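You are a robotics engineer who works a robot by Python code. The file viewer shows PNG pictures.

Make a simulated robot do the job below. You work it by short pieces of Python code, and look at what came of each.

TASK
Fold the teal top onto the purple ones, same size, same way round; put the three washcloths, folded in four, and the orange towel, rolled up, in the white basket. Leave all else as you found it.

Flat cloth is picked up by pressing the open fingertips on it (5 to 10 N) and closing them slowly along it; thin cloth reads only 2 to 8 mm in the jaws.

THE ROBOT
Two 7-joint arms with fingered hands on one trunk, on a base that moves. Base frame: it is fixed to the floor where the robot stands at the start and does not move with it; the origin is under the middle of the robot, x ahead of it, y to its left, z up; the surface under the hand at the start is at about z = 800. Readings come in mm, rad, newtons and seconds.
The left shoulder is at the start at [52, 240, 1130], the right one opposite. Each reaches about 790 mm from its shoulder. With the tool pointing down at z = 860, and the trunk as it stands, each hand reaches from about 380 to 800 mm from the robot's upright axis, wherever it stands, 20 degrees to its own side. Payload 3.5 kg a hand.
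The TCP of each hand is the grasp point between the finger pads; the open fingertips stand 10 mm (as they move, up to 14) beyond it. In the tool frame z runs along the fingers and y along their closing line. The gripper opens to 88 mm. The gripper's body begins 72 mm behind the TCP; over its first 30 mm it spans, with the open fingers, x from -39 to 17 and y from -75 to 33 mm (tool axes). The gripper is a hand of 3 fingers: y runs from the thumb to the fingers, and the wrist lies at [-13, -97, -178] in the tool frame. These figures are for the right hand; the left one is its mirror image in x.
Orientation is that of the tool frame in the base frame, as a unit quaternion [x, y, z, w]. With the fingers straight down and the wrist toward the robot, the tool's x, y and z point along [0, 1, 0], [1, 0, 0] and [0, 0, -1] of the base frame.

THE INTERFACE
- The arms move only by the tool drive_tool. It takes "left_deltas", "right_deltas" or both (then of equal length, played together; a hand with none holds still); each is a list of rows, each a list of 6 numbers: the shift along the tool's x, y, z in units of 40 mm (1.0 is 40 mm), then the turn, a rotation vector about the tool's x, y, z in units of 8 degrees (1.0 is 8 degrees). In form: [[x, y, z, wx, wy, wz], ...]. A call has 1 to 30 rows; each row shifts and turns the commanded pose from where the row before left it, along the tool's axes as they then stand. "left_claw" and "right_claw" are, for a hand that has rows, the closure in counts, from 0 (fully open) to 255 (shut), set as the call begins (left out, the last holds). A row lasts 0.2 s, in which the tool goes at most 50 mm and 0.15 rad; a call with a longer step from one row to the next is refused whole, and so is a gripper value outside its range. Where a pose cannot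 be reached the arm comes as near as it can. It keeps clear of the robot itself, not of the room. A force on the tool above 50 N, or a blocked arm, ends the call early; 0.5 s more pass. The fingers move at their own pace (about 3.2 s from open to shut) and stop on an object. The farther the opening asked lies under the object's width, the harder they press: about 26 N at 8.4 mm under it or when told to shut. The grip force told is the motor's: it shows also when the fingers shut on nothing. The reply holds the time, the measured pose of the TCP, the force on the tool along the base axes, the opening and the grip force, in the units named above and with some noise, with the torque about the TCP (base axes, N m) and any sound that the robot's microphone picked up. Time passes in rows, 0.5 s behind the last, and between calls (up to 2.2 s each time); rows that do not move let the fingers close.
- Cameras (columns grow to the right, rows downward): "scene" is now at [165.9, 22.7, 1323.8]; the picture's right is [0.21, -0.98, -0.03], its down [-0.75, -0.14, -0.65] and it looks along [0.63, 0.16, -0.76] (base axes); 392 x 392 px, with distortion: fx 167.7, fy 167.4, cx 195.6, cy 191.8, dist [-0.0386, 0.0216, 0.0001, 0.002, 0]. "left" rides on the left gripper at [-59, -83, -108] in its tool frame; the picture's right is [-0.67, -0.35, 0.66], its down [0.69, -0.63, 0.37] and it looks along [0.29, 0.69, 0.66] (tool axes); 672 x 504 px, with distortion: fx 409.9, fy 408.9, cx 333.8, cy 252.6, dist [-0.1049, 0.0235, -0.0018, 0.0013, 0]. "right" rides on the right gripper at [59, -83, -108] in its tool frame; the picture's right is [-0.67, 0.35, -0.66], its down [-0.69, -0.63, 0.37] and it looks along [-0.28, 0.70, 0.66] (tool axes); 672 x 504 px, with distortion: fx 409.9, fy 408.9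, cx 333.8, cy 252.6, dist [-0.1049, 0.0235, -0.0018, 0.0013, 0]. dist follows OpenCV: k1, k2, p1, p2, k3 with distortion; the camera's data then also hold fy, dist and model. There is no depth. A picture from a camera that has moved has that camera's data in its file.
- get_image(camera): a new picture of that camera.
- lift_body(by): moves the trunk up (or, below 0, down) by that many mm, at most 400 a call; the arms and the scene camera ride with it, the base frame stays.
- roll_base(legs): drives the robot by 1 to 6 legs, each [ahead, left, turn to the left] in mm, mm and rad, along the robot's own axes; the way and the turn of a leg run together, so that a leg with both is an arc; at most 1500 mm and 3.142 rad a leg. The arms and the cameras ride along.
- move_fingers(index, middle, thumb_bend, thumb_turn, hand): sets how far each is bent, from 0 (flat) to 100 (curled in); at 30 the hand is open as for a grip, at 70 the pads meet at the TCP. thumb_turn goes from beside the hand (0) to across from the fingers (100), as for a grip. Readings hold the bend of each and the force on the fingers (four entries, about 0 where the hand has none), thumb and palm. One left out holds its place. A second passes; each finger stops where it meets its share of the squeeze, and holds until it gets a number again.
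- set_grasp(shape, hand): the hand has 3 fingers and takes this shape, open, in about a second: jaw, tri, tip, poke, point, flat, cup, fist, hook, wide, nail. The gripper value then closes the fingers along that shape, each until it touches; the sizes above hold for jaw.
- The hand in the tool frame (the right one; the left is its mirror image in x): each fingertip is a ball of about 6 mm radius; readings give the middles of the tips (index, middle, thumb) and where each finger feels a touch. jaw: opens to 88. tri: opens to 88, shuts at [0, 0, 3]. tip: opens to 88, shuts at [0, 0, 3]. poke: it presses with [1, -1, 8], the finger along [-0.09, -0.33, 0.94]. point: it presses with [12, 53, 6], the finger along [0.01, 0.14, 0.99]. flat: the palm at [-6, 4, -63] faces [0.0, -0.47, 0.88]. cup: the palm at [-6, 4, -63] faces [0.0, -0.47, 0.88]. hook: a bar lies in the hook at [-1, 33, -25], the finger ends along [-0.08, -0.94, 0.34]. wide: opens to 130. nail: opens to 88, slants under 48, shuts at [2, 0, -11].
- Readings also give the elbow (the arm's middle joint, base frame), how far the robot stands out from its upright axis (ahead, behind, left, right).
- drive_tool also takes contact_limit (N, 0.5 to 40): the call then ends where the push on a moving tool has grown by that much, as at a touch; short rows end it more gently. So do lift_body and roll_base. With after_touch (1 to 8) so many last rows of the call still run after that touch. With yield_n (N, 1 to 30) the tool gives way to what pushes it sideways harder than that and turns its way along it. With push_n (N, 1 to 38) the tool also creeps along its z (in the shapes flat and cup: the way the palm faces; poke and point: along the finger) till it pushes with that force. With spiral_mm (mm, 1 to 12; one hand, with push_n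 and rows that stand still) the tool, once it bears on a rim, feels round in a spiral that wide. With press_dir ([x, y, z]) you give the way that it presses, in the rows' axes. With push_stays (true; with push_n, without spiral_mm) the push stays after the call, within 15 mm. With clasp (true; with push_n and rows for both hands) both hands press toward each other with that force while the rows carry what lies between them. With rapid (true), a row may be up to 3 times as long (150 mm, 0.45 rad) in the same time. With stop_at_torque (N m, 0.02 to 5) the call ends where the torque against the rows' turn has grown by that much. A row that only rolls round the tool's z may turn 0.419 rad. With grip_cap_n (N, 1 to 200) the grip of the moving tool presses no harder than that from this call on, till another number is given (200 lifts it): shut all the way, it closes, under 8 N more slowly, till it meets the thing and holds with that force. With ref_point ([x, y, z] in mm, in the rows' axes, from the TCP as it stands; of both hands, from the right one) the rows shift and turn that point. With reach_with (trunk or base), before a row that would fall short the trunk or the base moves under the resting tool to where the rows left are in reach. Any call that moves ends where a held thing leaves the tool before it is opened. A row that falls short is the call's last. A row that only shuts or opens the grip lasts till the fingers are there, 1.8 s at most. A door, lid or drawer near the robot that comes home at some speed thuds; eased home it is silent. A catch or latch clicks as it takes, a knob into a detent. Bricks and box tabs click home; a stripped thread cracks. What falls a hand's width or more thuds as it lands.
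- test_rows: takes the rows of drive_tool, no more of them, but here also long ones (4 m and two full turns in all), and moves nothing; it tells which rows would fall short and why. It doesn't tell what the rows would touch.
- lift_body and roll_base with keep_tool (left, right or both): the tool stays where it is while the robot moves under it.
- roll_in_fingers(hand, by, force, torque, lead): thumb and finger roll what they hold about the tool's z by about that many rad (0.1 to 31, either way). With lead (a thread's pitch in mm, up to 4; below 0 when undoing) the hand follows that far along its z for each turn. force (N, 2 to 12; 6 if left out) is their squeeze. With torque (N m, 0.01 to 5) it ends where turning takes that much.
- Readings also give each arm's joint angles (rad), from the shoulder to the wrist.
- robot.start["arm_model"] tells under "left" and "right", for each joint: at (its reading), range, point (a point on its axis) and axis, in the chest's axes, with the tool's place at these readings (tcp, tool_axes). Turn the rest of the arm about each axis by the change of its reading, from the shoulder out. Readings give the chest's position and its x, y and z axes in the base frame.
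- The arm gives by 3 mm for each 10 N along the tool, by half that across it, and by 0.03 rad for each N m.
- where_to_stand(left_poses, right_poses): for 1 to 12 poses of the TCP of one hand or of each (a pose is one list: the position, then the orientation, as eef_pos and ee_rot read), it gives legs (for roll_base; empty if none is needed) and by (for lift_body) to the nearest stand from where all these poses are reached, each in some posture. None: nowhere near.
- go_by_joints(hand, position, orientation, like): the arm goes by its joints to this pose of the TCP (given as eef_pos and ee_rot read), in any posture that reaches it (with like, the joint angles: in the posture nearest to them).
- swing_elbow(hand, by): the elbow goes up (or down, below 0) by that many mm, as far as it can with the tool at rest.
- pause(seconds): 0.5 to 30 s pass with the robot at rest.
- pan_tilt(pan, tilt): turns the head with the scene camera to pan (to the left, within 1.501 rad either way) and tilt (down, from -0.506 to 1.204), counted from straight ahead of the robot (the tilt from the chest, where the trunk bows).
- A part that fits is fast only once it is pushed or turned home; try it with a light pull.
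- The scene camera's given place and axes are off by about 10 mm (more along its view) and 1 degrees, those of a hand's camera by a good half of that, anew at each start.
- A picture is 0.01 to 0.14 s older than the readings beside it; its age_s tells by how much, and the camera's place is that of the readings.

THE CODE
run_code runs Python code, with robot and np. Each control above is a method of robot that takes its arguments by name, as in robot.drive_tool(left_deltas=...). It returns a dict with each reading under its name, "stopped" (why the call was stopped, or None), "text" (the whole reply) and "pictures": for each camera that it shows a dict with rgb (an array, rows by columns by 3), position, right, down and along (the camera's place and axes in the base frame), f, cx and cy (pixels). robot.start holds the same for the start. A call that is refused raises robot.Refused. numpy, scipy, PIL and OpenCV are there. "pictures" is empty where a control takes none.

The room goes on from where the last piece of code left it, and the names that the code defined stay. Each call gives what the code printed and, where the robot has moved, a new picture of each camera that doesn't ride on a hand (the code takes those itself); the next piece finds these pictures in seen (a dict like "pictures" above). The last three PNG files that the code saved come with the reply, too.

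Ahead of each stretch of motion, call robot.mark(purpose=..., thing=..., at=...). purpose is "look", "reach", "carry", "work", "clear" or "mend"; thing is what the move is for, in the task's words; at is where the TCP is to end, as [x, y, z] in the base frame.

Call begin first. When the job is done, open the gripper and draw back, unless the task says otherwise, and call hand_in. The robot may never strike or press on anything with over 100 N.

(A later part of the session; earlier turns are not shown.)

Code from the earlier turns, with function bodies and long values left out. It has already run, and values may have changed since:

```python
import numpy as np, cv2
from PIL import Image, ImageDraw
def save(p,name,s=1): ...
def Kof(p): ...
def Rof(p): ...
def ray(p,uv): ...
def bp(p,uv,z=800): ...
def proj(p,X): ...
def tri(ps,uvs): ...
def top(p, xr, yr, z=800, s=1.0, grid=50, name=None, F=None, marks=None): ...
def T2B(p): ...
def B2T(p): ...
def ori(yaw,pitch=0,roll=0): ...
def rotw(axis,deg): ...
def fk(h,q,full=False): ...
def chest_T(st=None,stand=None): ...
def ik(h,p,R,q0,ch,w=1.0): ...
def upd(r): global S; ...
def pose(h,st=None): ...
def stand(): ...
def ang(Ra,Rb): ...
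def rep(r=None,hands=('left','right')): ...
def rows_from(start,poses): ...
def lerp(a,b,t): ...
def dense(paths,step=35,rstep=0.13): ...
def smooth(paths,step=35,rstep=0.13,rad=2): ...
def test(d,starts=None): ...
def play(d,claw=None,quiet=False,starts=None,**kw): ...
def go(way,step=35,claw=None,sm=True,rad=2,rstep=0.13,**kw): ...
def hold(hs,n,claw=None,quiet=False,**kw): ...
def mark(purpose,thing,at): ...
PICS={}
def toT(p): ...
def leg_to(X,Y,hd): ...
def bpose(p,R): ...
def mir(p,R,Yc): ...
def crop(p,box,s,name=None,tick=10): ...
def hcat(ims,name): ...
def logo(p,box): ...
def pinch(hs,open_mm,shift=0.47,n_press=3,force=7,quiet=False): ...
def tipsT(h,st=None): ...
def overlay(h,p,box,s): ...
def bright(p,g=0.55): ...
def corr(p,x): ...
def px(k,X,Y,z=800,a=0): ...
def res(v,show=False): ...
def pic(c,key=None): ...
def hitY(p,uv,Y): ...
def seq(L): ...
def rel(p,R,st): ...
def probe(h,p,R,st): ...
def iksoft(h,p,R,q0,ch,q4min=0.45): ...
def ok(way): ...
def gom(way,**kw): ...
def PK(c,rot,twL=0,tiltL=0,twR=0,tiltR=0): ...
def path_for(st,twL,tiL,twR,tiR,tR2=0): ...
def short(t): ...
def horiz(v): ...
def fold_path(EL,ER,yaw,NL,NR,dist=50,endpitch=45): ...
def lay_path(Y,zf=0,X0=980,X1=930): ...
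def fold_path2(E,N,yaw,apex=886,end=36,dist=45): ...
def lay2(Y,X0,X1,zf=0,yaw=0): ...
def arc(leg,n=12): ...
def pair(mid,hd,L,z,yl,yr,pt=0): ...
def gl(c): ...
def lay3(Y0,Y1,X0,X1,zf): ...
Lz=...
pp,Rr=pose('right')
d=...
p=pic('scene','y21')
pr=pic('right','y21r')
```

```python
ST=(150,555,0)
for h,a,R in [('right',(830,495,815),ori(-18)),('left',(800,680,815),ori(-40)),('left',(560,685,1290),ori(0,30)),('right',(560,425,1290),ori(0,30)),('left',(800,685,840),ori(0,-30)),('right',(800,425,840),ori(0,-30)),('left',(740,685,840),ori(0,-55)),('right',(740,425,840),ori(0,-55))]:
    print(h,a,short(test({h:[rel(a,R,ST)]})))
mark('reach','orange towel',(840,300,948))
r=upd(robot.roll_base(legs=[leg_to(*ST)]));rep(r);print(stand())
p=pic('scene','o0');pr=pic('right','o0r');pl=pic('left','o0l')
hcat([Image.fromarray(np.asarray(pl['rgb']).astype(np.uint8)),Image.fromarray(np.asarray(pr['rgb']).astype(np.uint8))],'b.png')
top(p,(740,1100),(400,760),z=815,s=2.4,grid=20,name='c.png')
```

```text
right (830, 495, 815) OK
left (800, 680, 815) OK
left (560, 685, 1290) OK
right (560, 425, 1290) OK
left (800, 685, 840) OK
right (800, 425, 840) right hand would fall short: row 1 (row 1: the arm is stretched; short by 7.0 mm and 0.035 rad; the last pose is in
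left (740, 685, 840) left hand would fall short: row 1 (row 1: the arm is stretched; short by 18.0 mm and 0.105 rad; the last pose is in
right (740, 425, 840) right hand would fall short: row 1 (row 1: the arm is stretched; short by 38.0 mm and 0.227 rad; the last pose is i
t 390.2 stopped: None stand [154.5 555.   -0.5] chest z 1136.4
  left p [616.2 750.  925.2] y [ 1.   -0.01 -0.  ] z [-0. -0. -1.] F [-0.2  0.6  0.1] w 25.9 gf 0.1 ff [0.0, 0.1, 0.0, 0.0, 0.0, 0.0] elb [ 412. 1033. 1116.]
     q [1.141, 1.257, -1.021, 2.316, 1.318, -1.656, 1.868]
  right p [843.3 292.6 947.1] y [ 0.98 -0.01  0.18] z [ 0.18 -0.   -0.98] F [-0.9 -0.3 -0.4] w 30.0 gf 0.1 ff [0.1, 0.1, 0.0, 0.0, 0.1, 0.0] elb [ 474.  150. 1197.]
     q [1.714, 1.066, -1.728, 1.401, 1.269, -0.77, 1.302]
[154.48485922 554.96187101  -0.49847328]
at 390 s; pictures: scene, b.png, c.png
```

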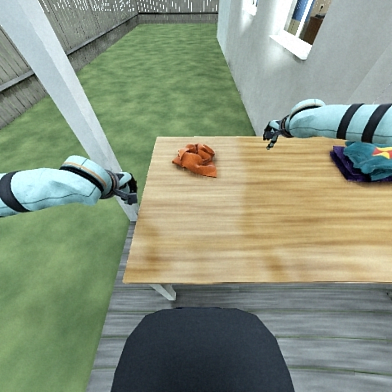

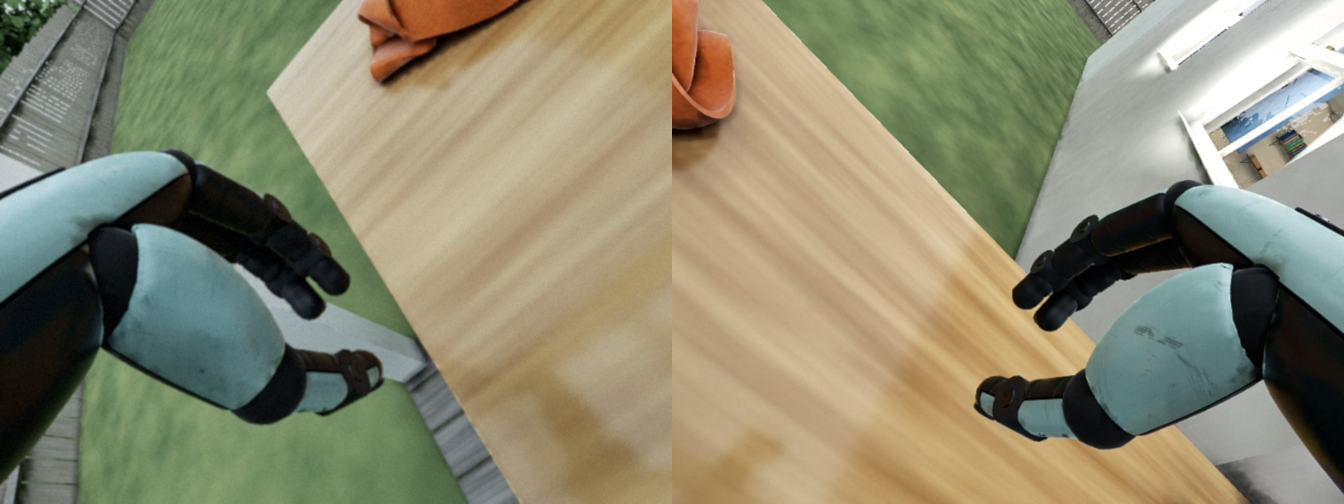

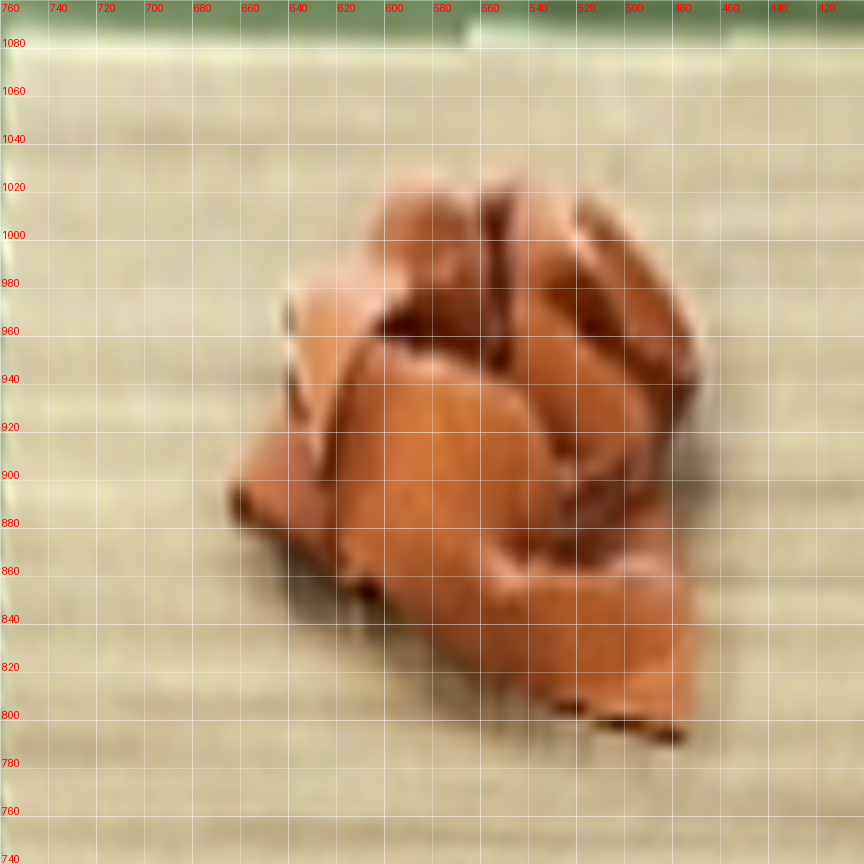

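```python
mark('reach','orange towel',(795,485,868))
gom({'right':[((810,400,915),ori(-5,6)),((790,478,872),ori(-10,2))],'left':[((690,725,925),ori(-14,2)),((765,700,920),ori(-28,4))]},claw=168)
p=pic('scene','o1');pr=pic('right','o1r');pl=pic('left','o1l')
hcat([Image.fromarray(np.asarray(bright(pl,.8)['rgb']).astype(np.uint8)),Image.fromarray(np.asarray(bright(pr,.8)['rgb']).astype(np.uint8))],'b.png')
hcat([top(q,(760,1060),(420,720),z=808,s=2.2,grid=20) for q in (pl,pr)],'c.png')
```

```text
t 393.1 stopped: None stand [154.5 555.   -0.5] chest z 1137.0
  right p [790.8 478.7 872.7] y [ 0.98 -0.17  0.04] z [ 0.03 -0.01 -1.  ] F [ 0.1  1.  -0.4] w 30.0 gf 0.1 ff [0.1, 0.1, 0.0, 0.0, 0.0, 0.0] elb [ 527.  269. 1162.]
     q [1.717, 0.613, -1.73, 1.372, 1.318, -1.215, 1.925]
  left p [764.5 700.3 920.3] y [ 0.88 -0.47  0.07] z [ 0.07 -0.03 -1.  ] F [-0.4 -0.1 -1.1] w 30.2 gf 0.0 ff [0.1, 0.0, 0.0, 0.1, 0.0, 0.1] elb [ 470.  968. 1084.]
     q [1.218, 0.951, -0.976, 1.644, 1.354, -1.143, 0.82]
  | left joints allow a turn about the tool's z of: [1.745, -1.571] | right joints allow a turn about the tool's z of: [1.222, -0.698]
at 393 s; pictures: scene, b.png, c.png
```

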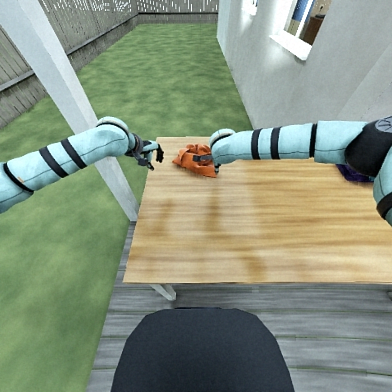

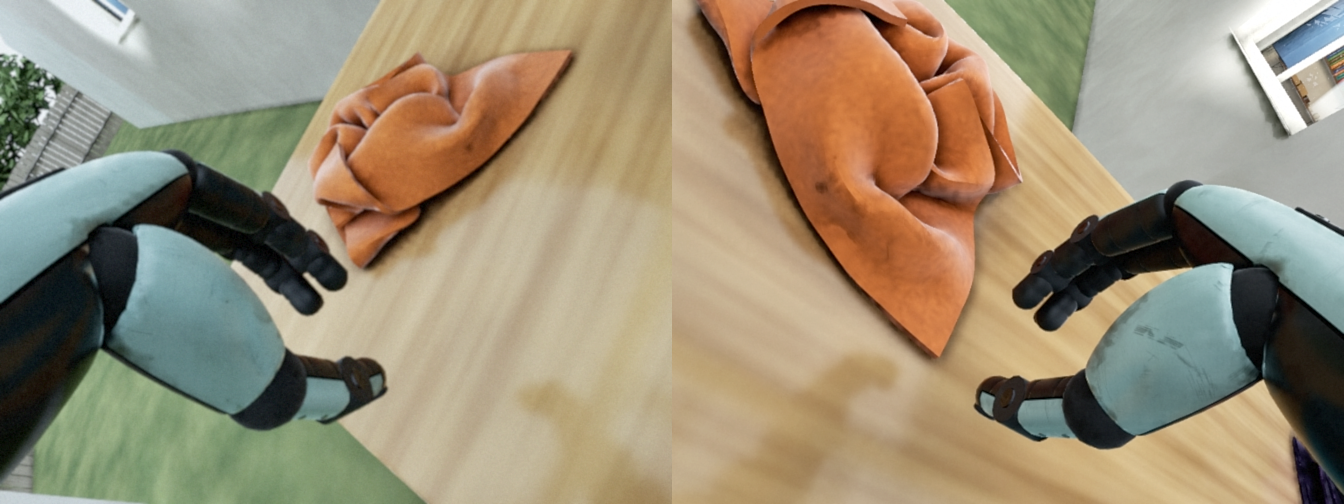

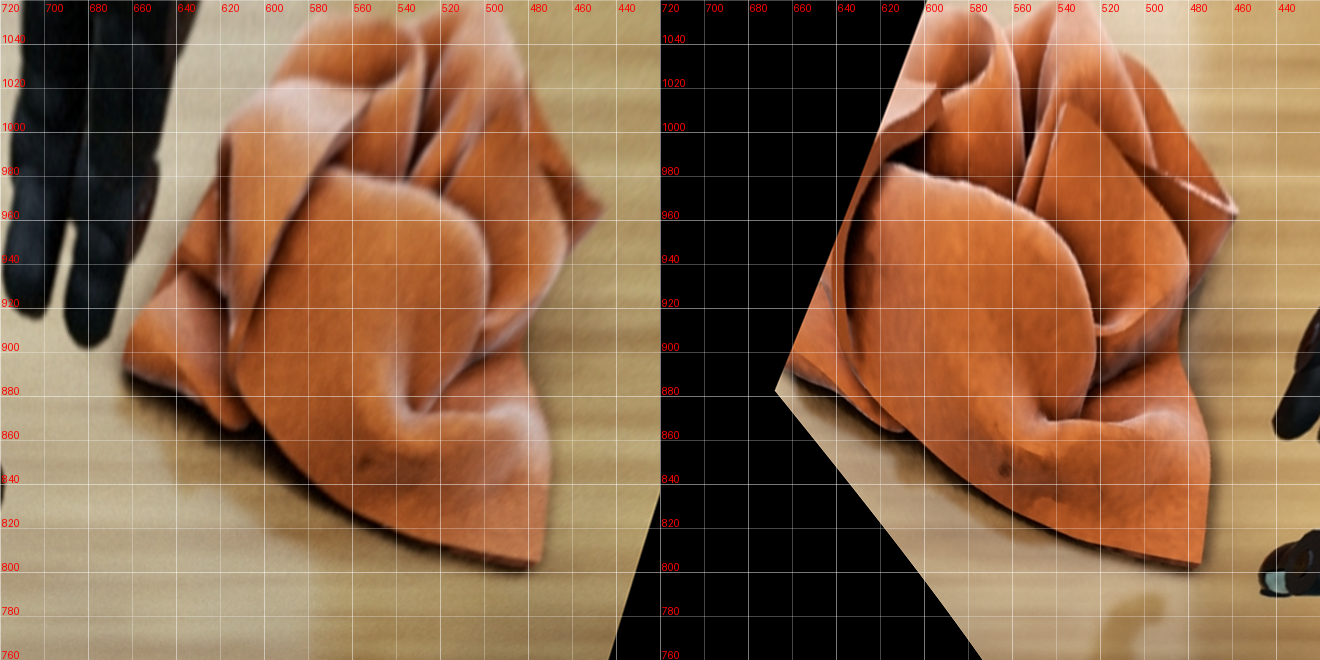

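```python
mark('reach','orange towel',(836,493,815))
gom({'right':[((825,490,848),ori(-10,0)),((836,493,828),ori(-10,0)),((836,493,815.5),ori(-10,0))]},step=22)
r=pinch(['right'],29,shift=0.45,force=7)
pr=pic('right','o2r');pl=pic('left','o2l')
hcat([Image.fromarray(np.asarray(bright(pl,.8)['rgb']).astype(np.uint8)),Image.fromarray(np.asarray(bright(pr,.8)['rgb']).astype(np.uint8))],'b.png')
```

```text
t 394.8 stopped: None stand [154.5 554.9  -0.5] chest z 1137.0
  right p [836.  493.1 814.9] y [ 0.99 -0.17  0.  ] z [ 0.    0.01 -1.  ] F [-0.2  1.4  0.5] w 30.0 gf 0.1 ff [0.0, 0.0, 0.0, 0.0, 0.0, 0.0] elb [ 528.  325. 1102.]
     q [1.588, 0.377, -1.684, 0.888, 1.344, -1.045, 1.625]
  | right joints allow a turn about the tool's z of: [0.524, -1.047]
t 395.5 stopped: None stand [154.5 554.9  -0.5] chest z 1137.2
  right p [836.1 493.2 812.3] y [ 0.99 -0.17  0.  ] z [ 0.01  0.01 -1.  ] F [0.2 1.7 6.8] w 30.0 gf 0.1 ff [0.1, 0.0, 0.1, 0.0, 0.1, 0.0] elb [ 528.  326. 1100.]
     q [1.58, 0.37, -1.684, 0.874, 1.337, -1.037, 1.62]
  | right joints allow a turn about the tool's z of: [0.524, -0.698]
t 397.5 stopped: None stand [154.5 554.9  -0.5] chest z 1137.0
  right p [849.9 491.2 812.2] y [ 0.99 -0.17  0.  ] z [ 0.    0.01 -1.  ] F [-0.6  1.6  5.7] w 0.0 gf 26.2 ff [0.1, 0.0, 0.0, 0.0, 0.0, 0.0] elb [ 526.  341. 1091.]
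     q [1.566, 0.316, -1.655, 0.735, 1.372, -1.004, 1.501]
  | right joints allow a turn about the tool's z of: [0.349, -0.524]
   tips [[5.2, 1.7, 3.6], [-8.5, 3.3, 2.6], [0.5, -10.3, 3.1]]
at 398 s; pictures: scene, b.png
```

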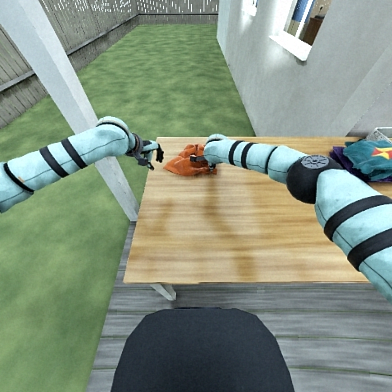

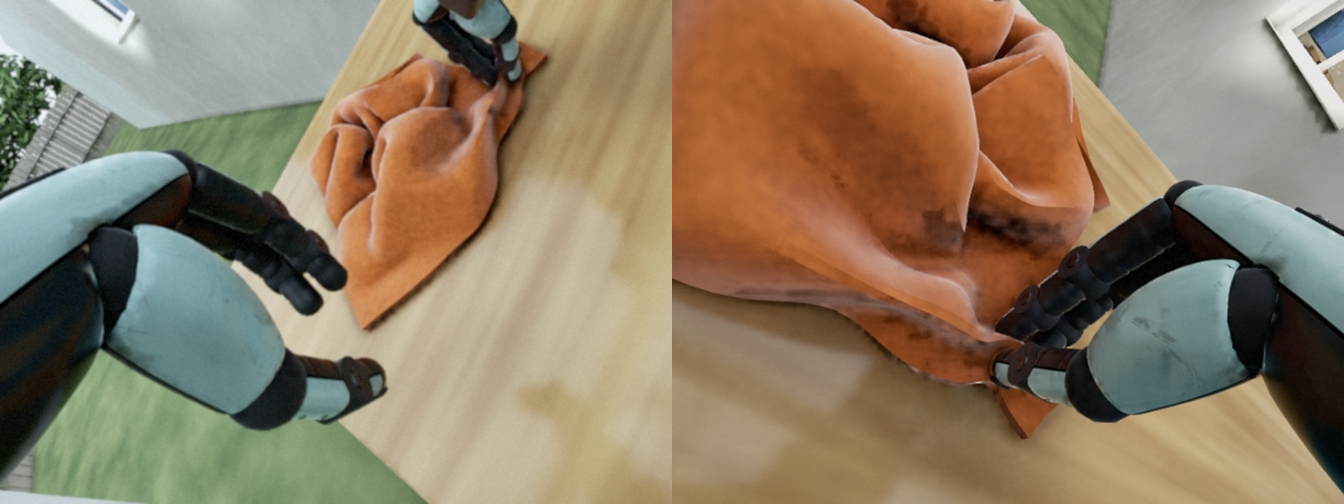

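```python
p=pic('scene','o2')
hcat([top(q,(760,1060),(420,720),z=808,s=2.2,grid=20) for q in (pl,p)],'c.png')
print(tri([p,pl],[(164,167.5),(364,329)]),bp(pl,(364,329),807))
```

```text
(array([891.85804014, 705.61862696, 777.76228593]), [0.3971364130910569, 0.39713641309110437]) [862.78043355 704.08479291 807.        ]
at 398 s; pictures: c.png
```

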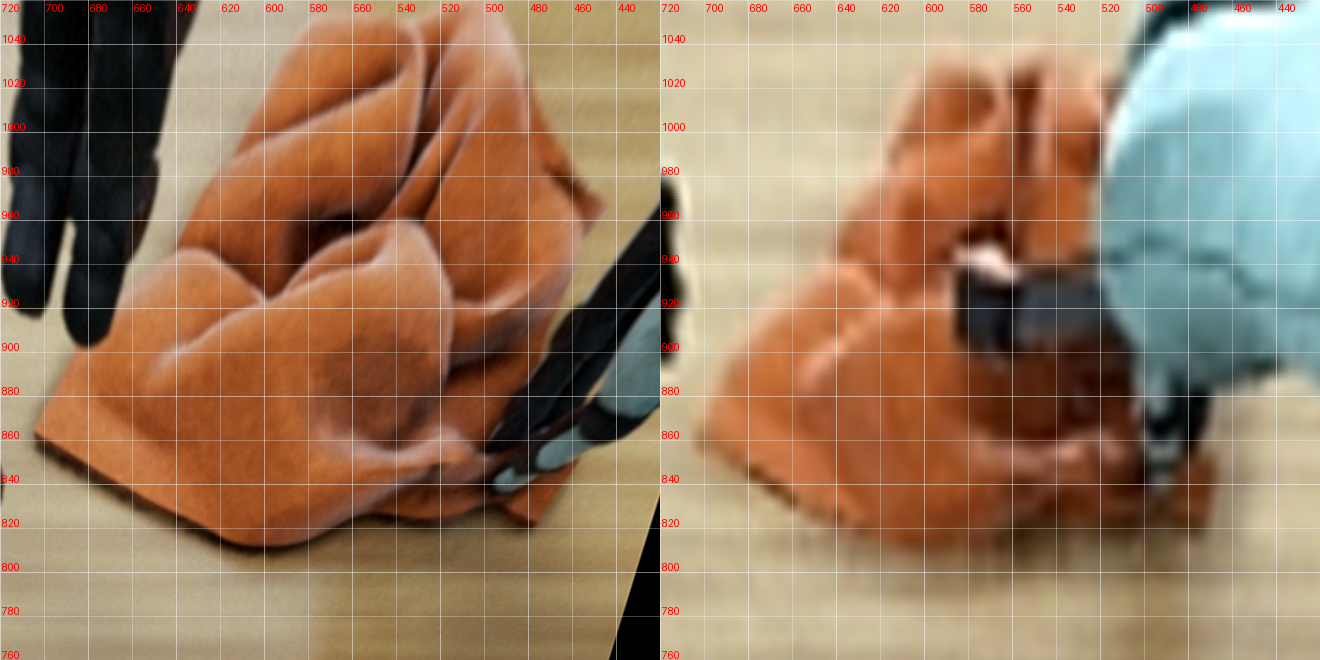

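```python
mark('work','orange towel',(680,460,830))
gom({'right':[((835,490,828),ori(-10,0)),((760,478,832),ori(-10,0)),((680,462,828),ori(-10,0))],'left':[((750,700,915),ori(-30,3)),((730,690,900),ori(-33,2)),((705,680,885),ori(-35,0))]},step=28)
p=pic('scene','o3');pr=pic('right','o3r');pl=pic('left','o3l')
hcat([Image.fromarray(np.asarray(bright(pl,.8)['rgb']).astype(np.uint8)),Image.fromarray(np.asarray(bright(pr,.8)['rgb']).astype(np.uint8))],'b.png')
hcat([top(q,(640,1020),(400,740),z=808,s=2,grid=20) for q in (pl,p)],'c.png')
```

```text
t 400.2 stopped: None stand [154.5 554.9  -0.5] chest z 1136.1
  right p [678.9 461.9 825.4] y [ 0.99 -0.17 -0.  ] z [-0. -0. -1.] F [-0.3 -1.1 -0.8] w 0.0 gf 26.2 ff [0.0, 0.1, 0.1, 0.0, 0.0, 0.0] elb [ 517.  224. 1147.]
     q [1.637, 0.747, -1.777, 1.836, 1.176, -1.417, 2.323]
  left p [705.6 679.7 884.2] y [ 0.82 -0.58 -0.  ] z [-0. -0. -1.] F [2.  0.8 0.6] w 30.2 gf 0.1 ff [0.0, 0.0, 0.0, 0.0, 0.0, 0.1] elb [ 460.  977. 1070.]
     q [1.157, 0.969, -1.016, 1.805, 1.356, -1.169, 0.831]
  | left joints allow a turn about the tool's z of: [2.443, -1.571] | right joints allow a turn about the tool's z of: [0.698, -1.047]
at 400 s; pictures: scene, b.png, c.png
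```

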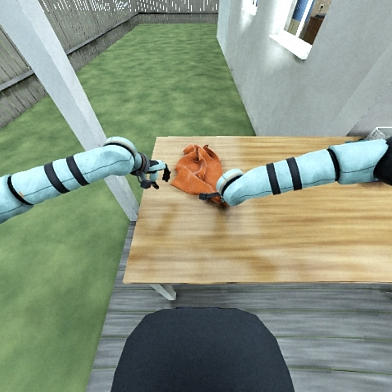

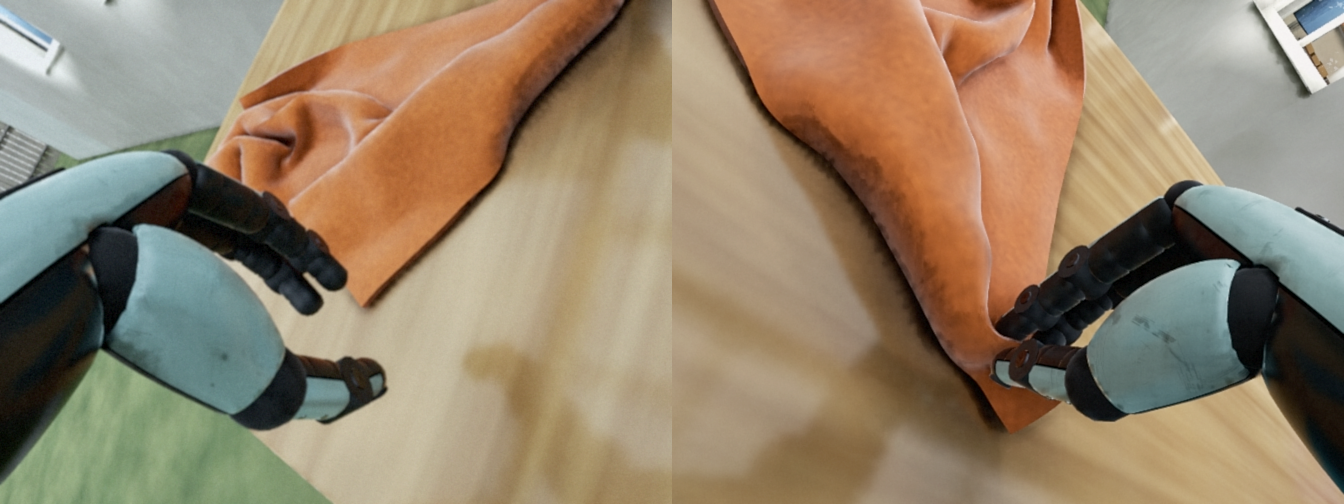

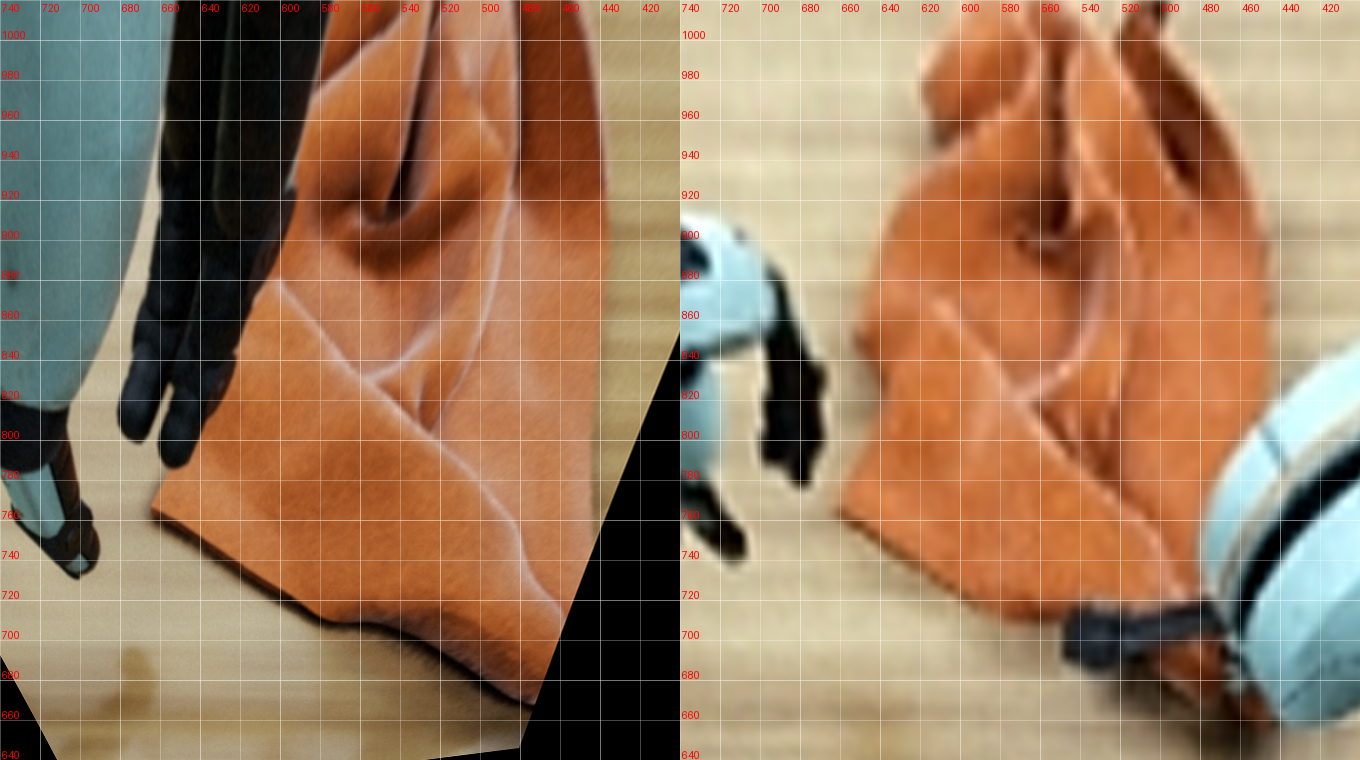

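```python
mark('reach','orange towel',(776,628,815))
gom({'left':[((760,642,852),ori(-34,0)),((776,628.5,828),ori(-34,0)),((776,628.5,815.5),ori(-34,0))]},step=22)
r=pinch(['left'],29,shift=0.45,force=7)
pr=pic('right','o4r');pl=pic('left','o4l')
hcat([Image.fromarray(np.asarray(bright(pl,.8)['rgb']).astype(np.uint8)),Image.fromarray(np.asarray(bright(pr,.8)['rgb']).astype(np.uint8))],'b.png')
print(np.linalg.norm(pose('left')[0]-pose('right')[0]))
```

```text
t 402.3 stopped: None stand [154.5 554.9  -0.5] chest z 1136.2
  left p [775.9 628.4 815.6] y [ 0.83 -0.56  0.  ] z [ 0. -0. -1.] F [-0.5 -0.3  0.7] w 30.2 gf 0.1 ff [0.1, 0.1, 0.1, 0.0, 0.0, 0.0] elb [ 494.  892. 1030.]
     q [1.189, 0.639, -1.063, 1.316, 1.26, -1.018, 0.625]
  | left joints allow a turn about the tool's z of: [1.047, -1.92]
t 403.4 stopped: None stand [154.5 555.   -0.5] chest z 1136.2
  left p [776.  628.2 813. ] y [ 0.83 -0.56  0.  ] z [ 0. -0. -1.] F [ 0.1 -0.2  6.3] w 30.8 gf 0.0 ff [0.0, 0.0, 0.1, 0.1, 0.0, 0.0] elb [ 493.  891. 1028.]
     q [1.185, 0.634, -1.063, 1.307, 1.253, -1.007, 0.618]
  | left joints allow a turn about the tool's z of: [1.047, -1.92]
t 405.7 stopped: None stand [154.5 554.9  -0.5] chest z 1136.2
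  left p [787.2 620.1 813.6] y [ 0.83 -0.56  0.  ] z [-0. -0. -1.] F [-0.4  0.4  6.5] w 0.0 gf 25.7 ff [0.0, 0.1, 0.1, 0.0, 0.0, 0.1] elb [ 500.  876. 1029.]
     q [1.211, 0.588, -1.061, 1.223, 1.278, -0.998, 0.574]
  | left joints allow a turn about the tool's z of: [0.873, -1.745]
   tips [[-4.7, 2.8, 4.2], [10.4, 1.6, 3.0], [0.4, -7.7, 3.9]]
193.03269153177138
at 406 s; pictures: scene, b.png
```

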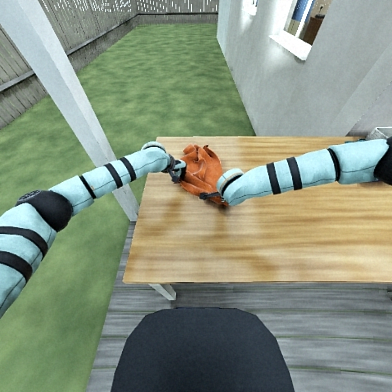

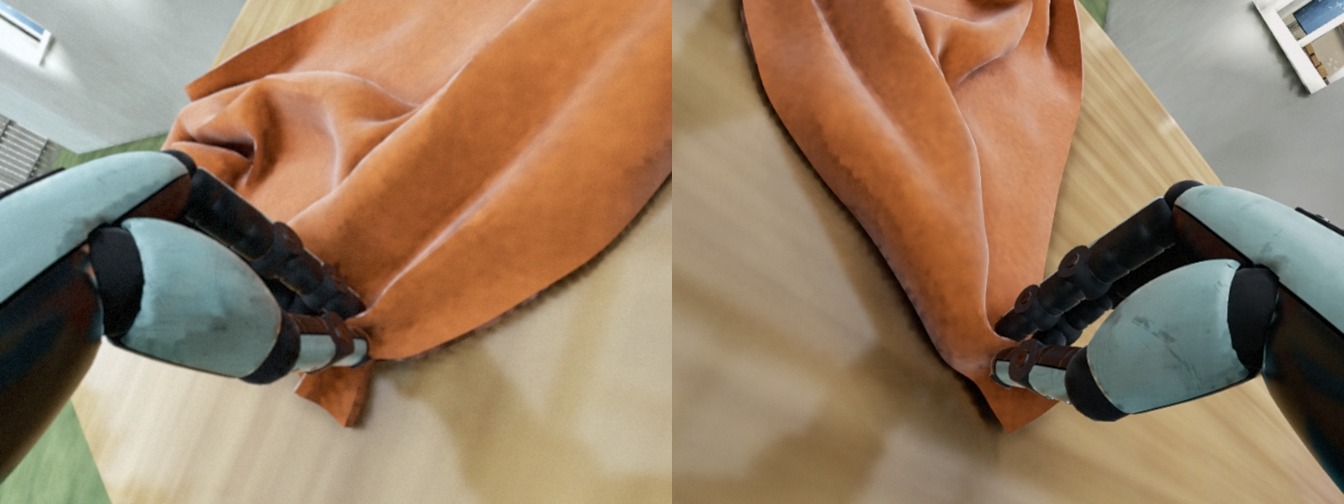

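```python
W=seq([pair((730,542),58,195,850,-32,-10,0),pair((690,550),76,200,950,-14,-4,8),pair((640,555),90,205,1080,0,0,16)])
mark('work','orange towel',(640,555,1080))
gom(W,step=30)
p=pic('scene','o5');pr=pic('right','o5r');pl=pic('left','o5l');save(p,'a.png',2)
hcat([Image.fromarray(np.asarray(bright(pl,.8)['rgb']).astype(np.uint8)),Image.fromarray(np.asarray(bright(pr,.8)['rgb']).astype(np.uint8))],'b.png')
```

```text
t 409.5 stopped: None stand [154.5 554.9  -0.5] chest z 1136.5
  left p [ 640.5  656.2 1076.6] y [0.96 0.   0.28] z [ 0.28  0.01 -0.96] F [ 0.5 -0.7 -1. ] w 0.0 gf 26.2 ff [0.0, 0.0, 0.0, 0.0, 0.1, 0.1] elb [ 487.  951. 1179.]
     q [1.583, 1.0, -1.002, 2.278, 1.592, -2.129, 2.239]
  right p [ 640.6  454.2 1079.4] y [ 0.96 -0.01  0.27] z [ 0.27 -0.   -0.96] F [ 0.  -0.3 -1.4] w 0.0 gf 26.0 ff [0.0, 0.0, 0.0, 0.1, 0.0, 0.0] elb [ 447.  167. 1297.]
     q [2.119, 1.112, -1.616, 2.276, 1.48, -1.606, 2.241]
  | left joints allow a turn about the tool's z of: [2.618, -0.524] | right joints allow a turn about the tool's z of: [1.571, -2.618]
at 410 s; pictures: scene, a.png, b.png
```

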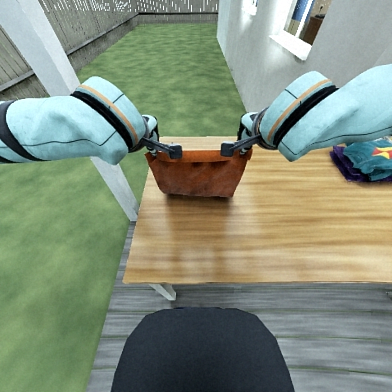

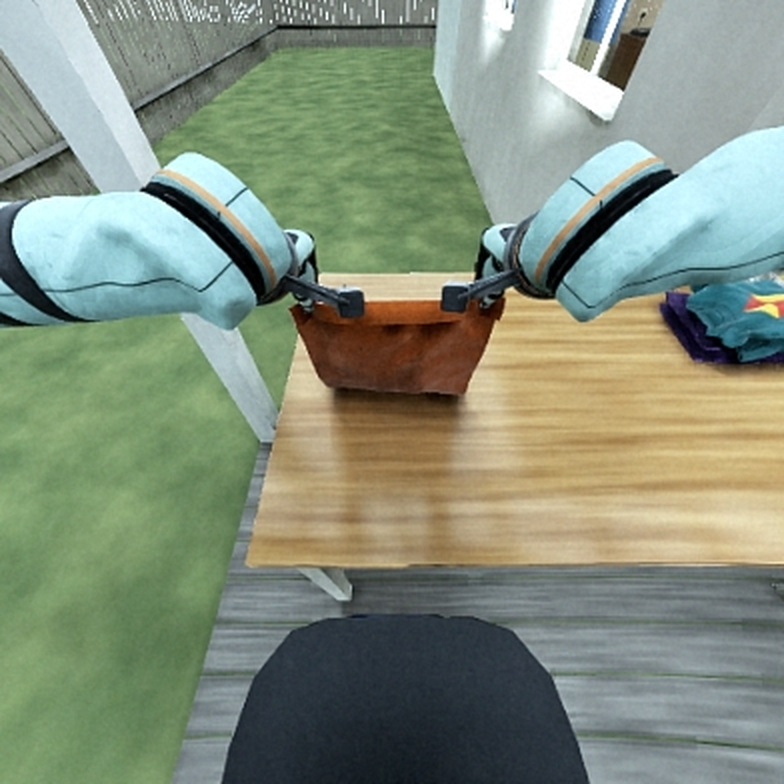

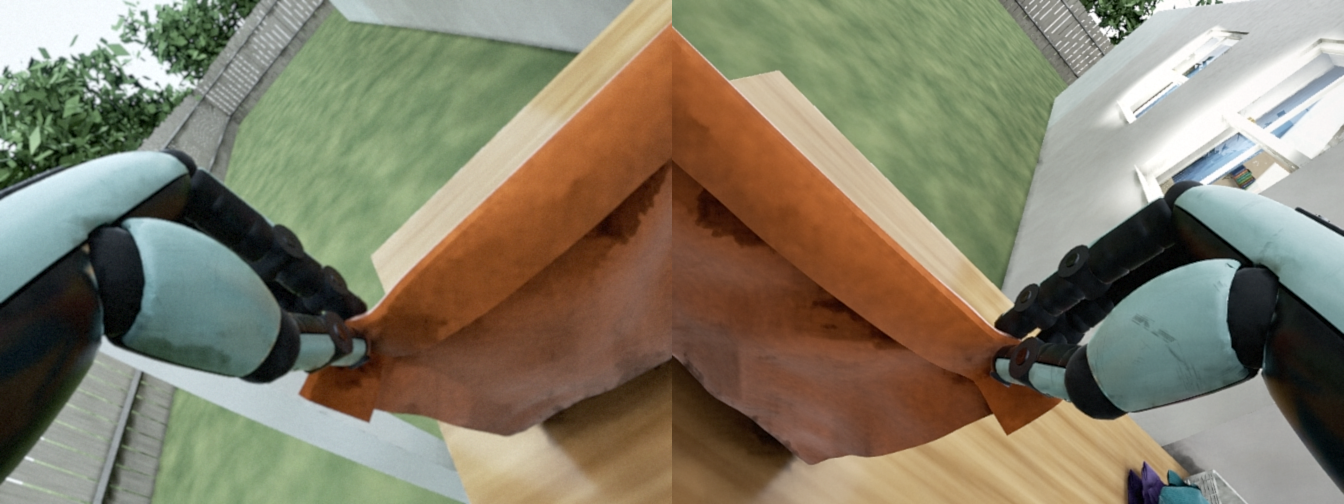

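```python
for X,z,pt in [(560,1250,25),(530,1250,25),(500,1250,25),(560,1250,40),(560,1290,35),(600,1250,25)]:
    W=seq([pair((610,555),90,204,1170,0,0,20),pair((X,555),90,204,z,0,0,pt)])
    print(X,z,pt,short(test(W)))
for X,pt in [(900,0),(880,0),(860,0),(860,-10),(840,-10),(840,-20),(820,-20),(800,-30),(780,-30),(760,-40),(740,-40),(720,-45),(680,-50),(640,-50),(600,-50)]:
    W=seq([pair((X-10,555),90,204,880,0,0,pt/2),pair((X,555),90,204,835,0,0,pt)])
    print(X,pt,short(test(W)))
```

```text
560 1250 25 OK
530 1250 25 OK
500 1250 25 left hand would fall short: row 2 (row 2: the arm would meet the robot's body; short by 13.0 mm and 0.0 rad; the la // right hand would fall short: row 2 (row 2: the arm would meet the robot's body; short by 16.0 mm and 0.017 rad; the
560 1250 40 OK
560 1290 35 OK
600 1250 25 OK
900 0 left hand would fall short: row 2 (row 2: the arm is stretched; short by 12.0 mm and 0.0 rad; the last pose is in r // right hand would fall short: row 2 (row 2: the arm is stretched; short by 22.0 mm and 0.0 rad; the last pose is in 
880 0 OK
860 0 OK
860 -10 OK
840 -10 OK
840 -20 left hand would fall short: row 2 (row 2: the arm is stretched; short by 7.0 mm and 0.035 rad; the last pose is in  // right hand would fall short: row 2 (row 2: the arm is stretched; short by 10.0 mm and 0.035 rad; the last pose is i
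820 -20 OK
800 -30 left hand would fall short: row 2 (row 2: the arm is stretched; short by 4.0 mm and 0.017 rad; the last pose is in  // right hand would fall short: row 2 (row 2: the arm is stretched; short by 6.0 mm and 0.035 rad; the last pose is in
780 -30 OK
760 -40 OK
740 -40 OK
720 -45 OK
680 -50 OK
640 -50 OK
600 -50 OK
at 410 s; pictures: scene
```

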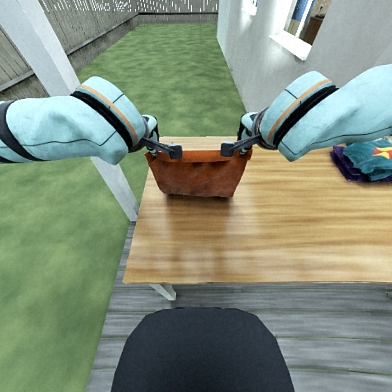

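```python
mark('work','orange towel',(545,555,1245))
W=seq([pair((595,555),90,203,1170,0,0,20),pair((545,555),90,203,1245,0,0,24)])
gom(W,step=28)
p=pic('scene','o6');pr=pic('right','o6r');pl=pic('left','o6l');save(p,'a.png',2)
hcat([Image.fromarray(np.asarray(bright(pl,.8)['rgb']).astype(np.uint8)),Image.fromarray(np.asarray(bright(pr,.8)['rgb']).astype(np.uint8))],'b.png')
```

```text
t 412.2 stopped: None stand [154.5 554.9  -0.5] chest z 1135.8
  left p [ 545.   657.1 1245. ] y [ 0.91 -0.    0.4 ] z [ 0.4  -0.   -0.91] F [ 0.8 -2.2 -0.3] w 0.0 gf 26.1 ff [0.0, 0.1, 0.1, 0.1, 0.1, 0.1] elb [ 427.  950. 1321.]
     q [2.171, 1.162, -0.962, 2.33, 2.199, -2.285, 2.426]
  right p [ 543.6  453.5 1244.2] y [0.91 0.   0.41] z [ 0.41  0.   -0.91] F [ 1.4 -0.1 -1.4] w 0.0 gf 26.2 ff [0.0, 0.0, 0.0, 0.1, 0.0, 0.0] elb [ 356.  153. 1374.]
     q [2.583, 1.269, -1.456, 2.347, 2.014, -1.81, 2.215]
  | left joints allow a turn about the tool's z of: [2.094, -0.698] | right joints allow a turn about the tool's z of: [0.698, -2.094]
at 413 s; pictures: scene, a.png, b.png
```

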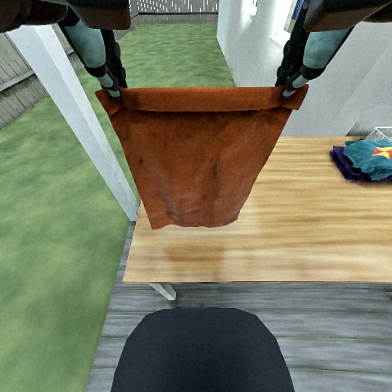

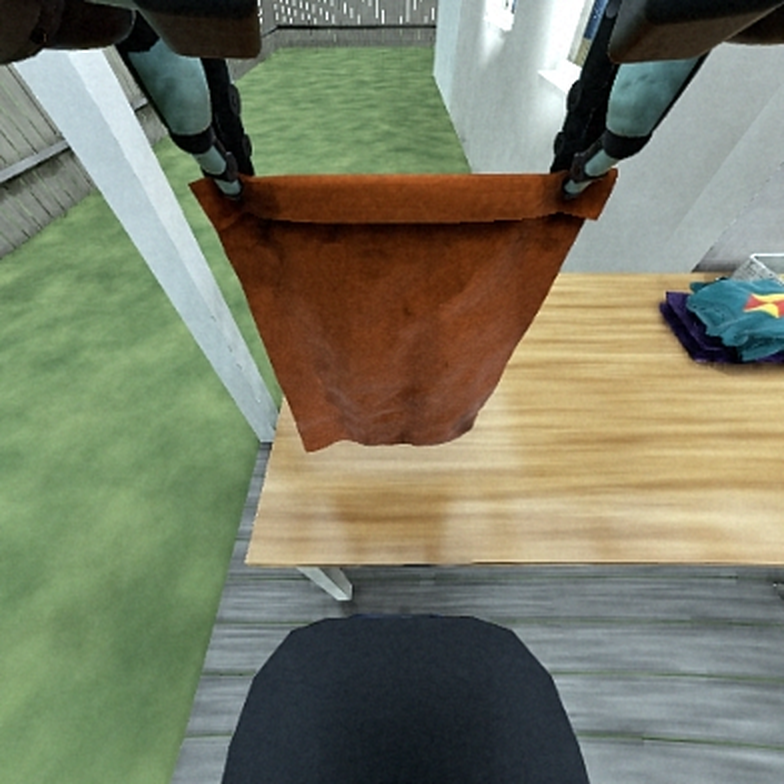

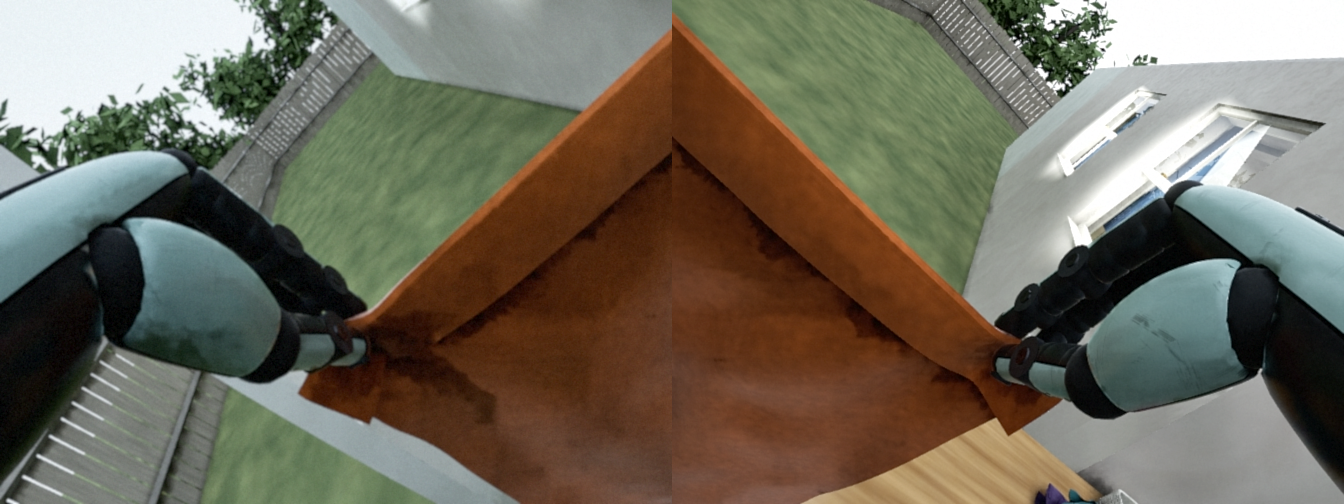

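```python
for uv in [(152.5,229),(175,225),(200,226),(225,224),(238,218)]:
    print(uv,[np.round(bp(p,uv,z)).tolist() for z in (830,860,890,920)])
crop(bright(p,0.7),(130,170,270,250),7,name='a.png')
for uv in [(96,91),(308,85),(200,87),(200,112)]:
    a=bp(p,uv,1240);c=np.array(p['position']);t=(545-c[0])/(a[0]-c[0]);print(uv,np.round(c+t*(a-c)))
```

```text
(152.5, 229) [[555.0, 698.0, 830.0], [541.0, 690.0, 860.0], [526.0, 682.0, 890.0], [512.0, 673.0, 920.0]]
(175, 225) [[568.0, 627.0, 830.0], [553.0, 624.0, 860.0], [538.0, 620.0, 890.0], [523.0, 616.0, 920.0]]
(200, 226) [[564.0, 547.0, 830.0], [549.0, 548.0, 860.0], [534.0, 549.0, 890.0], [519.0, 550.0, 920.0]]
(225, 224) [[570.0, 466.0, 830.0], [555.0, 472.0, 860.0], [539.0, 478.0, 890.0], [524.0, 484.0, 920.0]]
(238, 218) [[591.0, 421.0, 830.0], [575.0, 430.0, 860.0], [558.0, 438.0, 890.0], [541.0, 447.0, 920.0]]
(96, 91) [ 545.  684. 1237.]
(308, 85) [ 545.  424. 1241.]
(200, 87) [ 545.  555. 1239.]
(200, 112) [ 545.  555. 1208.]
at 413 s; pictures: a.png
```

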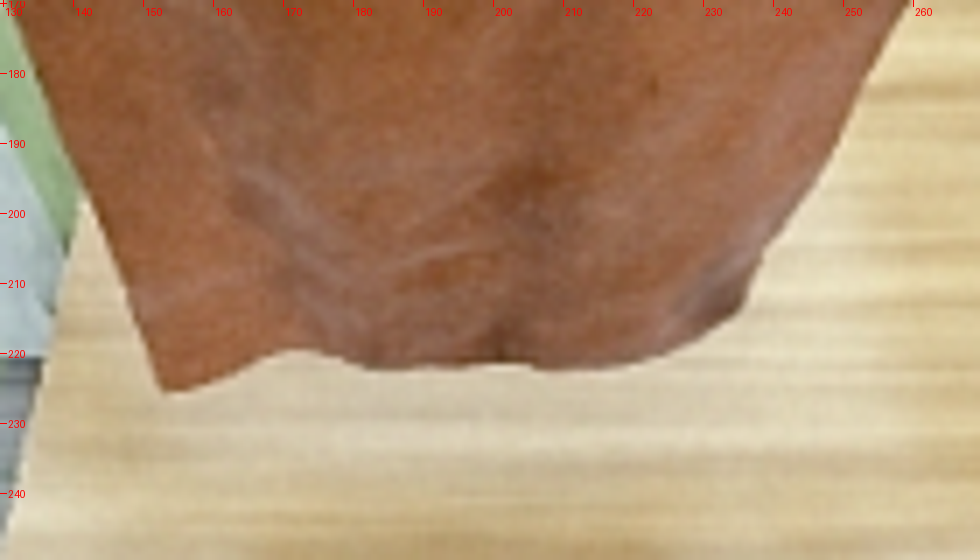

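```python
mark('work','orange towel',(870,555,875))
W=seq([pair((550,555),90,203,1178,0,0,22),pair((588,555),90,203,1132,0,0,20),pair((690,555),90,203,1042,0,0,15)])
gom(W,step=28)
p=pic('scene','o7');pr=pic('right','o7r');pl=pic('left','o7l')
top(p,(500,840),(385,725),z=807,s=2.5,grid=20,name='c.png')
```

```text
t 416.5 stopped: None stand [154.5 554.9  -0.5] chest z 1136.6
  left p [ 690.   656.2 1043. ] y [ 0.97 -0.    0.26] z [ 0.26 -0.   -0.97] F [ 0.1 -0.5  0. ] w 0.0 gf 25.6 ff [0.0, 0.1, 0.0, 0.0, 0.0, 0.1] elb [ 492.  947. 1141.]
     q [1.457, 0.942, -0.99, 2.114, 1.367, -1.957, 2.021]
  right p [ 690.1  452.7 1042.3] y [0.97 0.01 0.26] z [ 0.26 -0.   -0.97] F [ 0.1  0.5 -0.8] w 0.0 gf 25.8 ff [0.1, 0.0, 0.0, 0.0, 0.0, 0.0] elb [ 468.  174. 1267.]
     q [1.995, 1.052, -1.644, 2.112, 1.321, -1.478, 2.121]
  | left joints allow a turn about the tool's z of: [2.793, -0.698] | right joints allow a turn about the tool's z of: [1.571, -2.793]
at 417 s; pictures: scene, c.png
```

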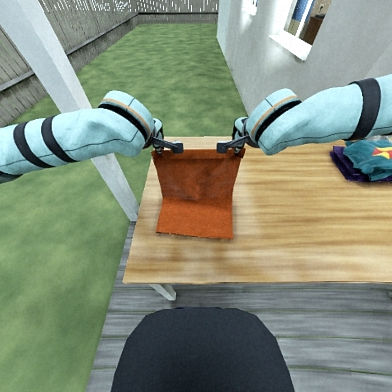

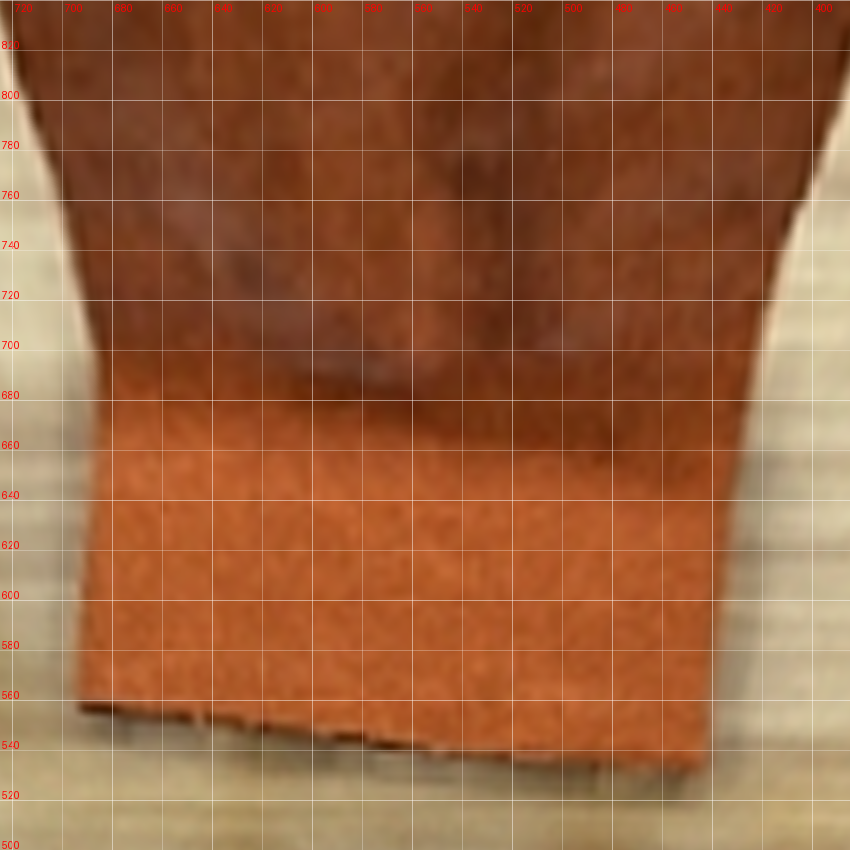

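```python
NC=np.array([545,569.]);HD=-6.
def along(s,z,pt,L=203,off=0,hd=None):
    hd=HD if hd is None else hd
    u=np.array([np.cos(np.radians(hd)),np.sin(np.radians(hd))]);v=np.array([-u[1],u[0]])
    return pair(NC+u*s+v*off,90+hd,L,z,hd,hd,pt)
W=seq([along(200,985,13,hd=-5),along(260,922,11),along(308,872,10)])
gom(W,step=25)
p=pic('scene','o8');pr=pic('right','o8r');pl=pic('left','o8l')
hcat([Image.fromarray(np.asarray(bright(pl,.7)['rgb']).astype(np.uint8)),Image.fromarray(np.asarray(bright(pr,.7)['rgb']).astype(np.uint8))],'b.png')
top(p,(500,940),(365,725),z=807,s=2,grid=20,name='c.png')
```

```text
t 420.9 stopped: None stand [154.5 554.9  -0.5] chest z 1136.2
  left p [863.4 638.6 871.4] y [ 0.98 -0.1   0.18] z [ 0.18 -0.02 -0.98] F [ 0.6 -0.8 -0.1] w 0.0 gf 26.2 ff [0.0, 0.1, 0.0, 0.1, 0.1, 0.0] elb [ 516.  850. 1055.]
     q [1.328, 0.532, -1.07, 1.108, 0.922, -1.091, 1.218]
  right p [841.8 435.8 872.1] y [ 0.98 -0.1   0.18] z [ 0.18 -0.01 -0.98] F [ 0.4  0.4 -0.8] w 0.0 gf 25.8 ff [0.1, 0.1, 0.1, 0.0, 0.1, 0.0] elb [ 523.  247. 1142.]
     q [1.637, 0.668, -1.693, 1.276, 1.073, -1.037, 1.798]
  | left joints allow a turn about the tool's z of: [1.047, -1.047] | right joints allow a turn about the tool's z of: [1.047, -0.524]
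at 421 s; pictures: scene, b.png, c.png
```

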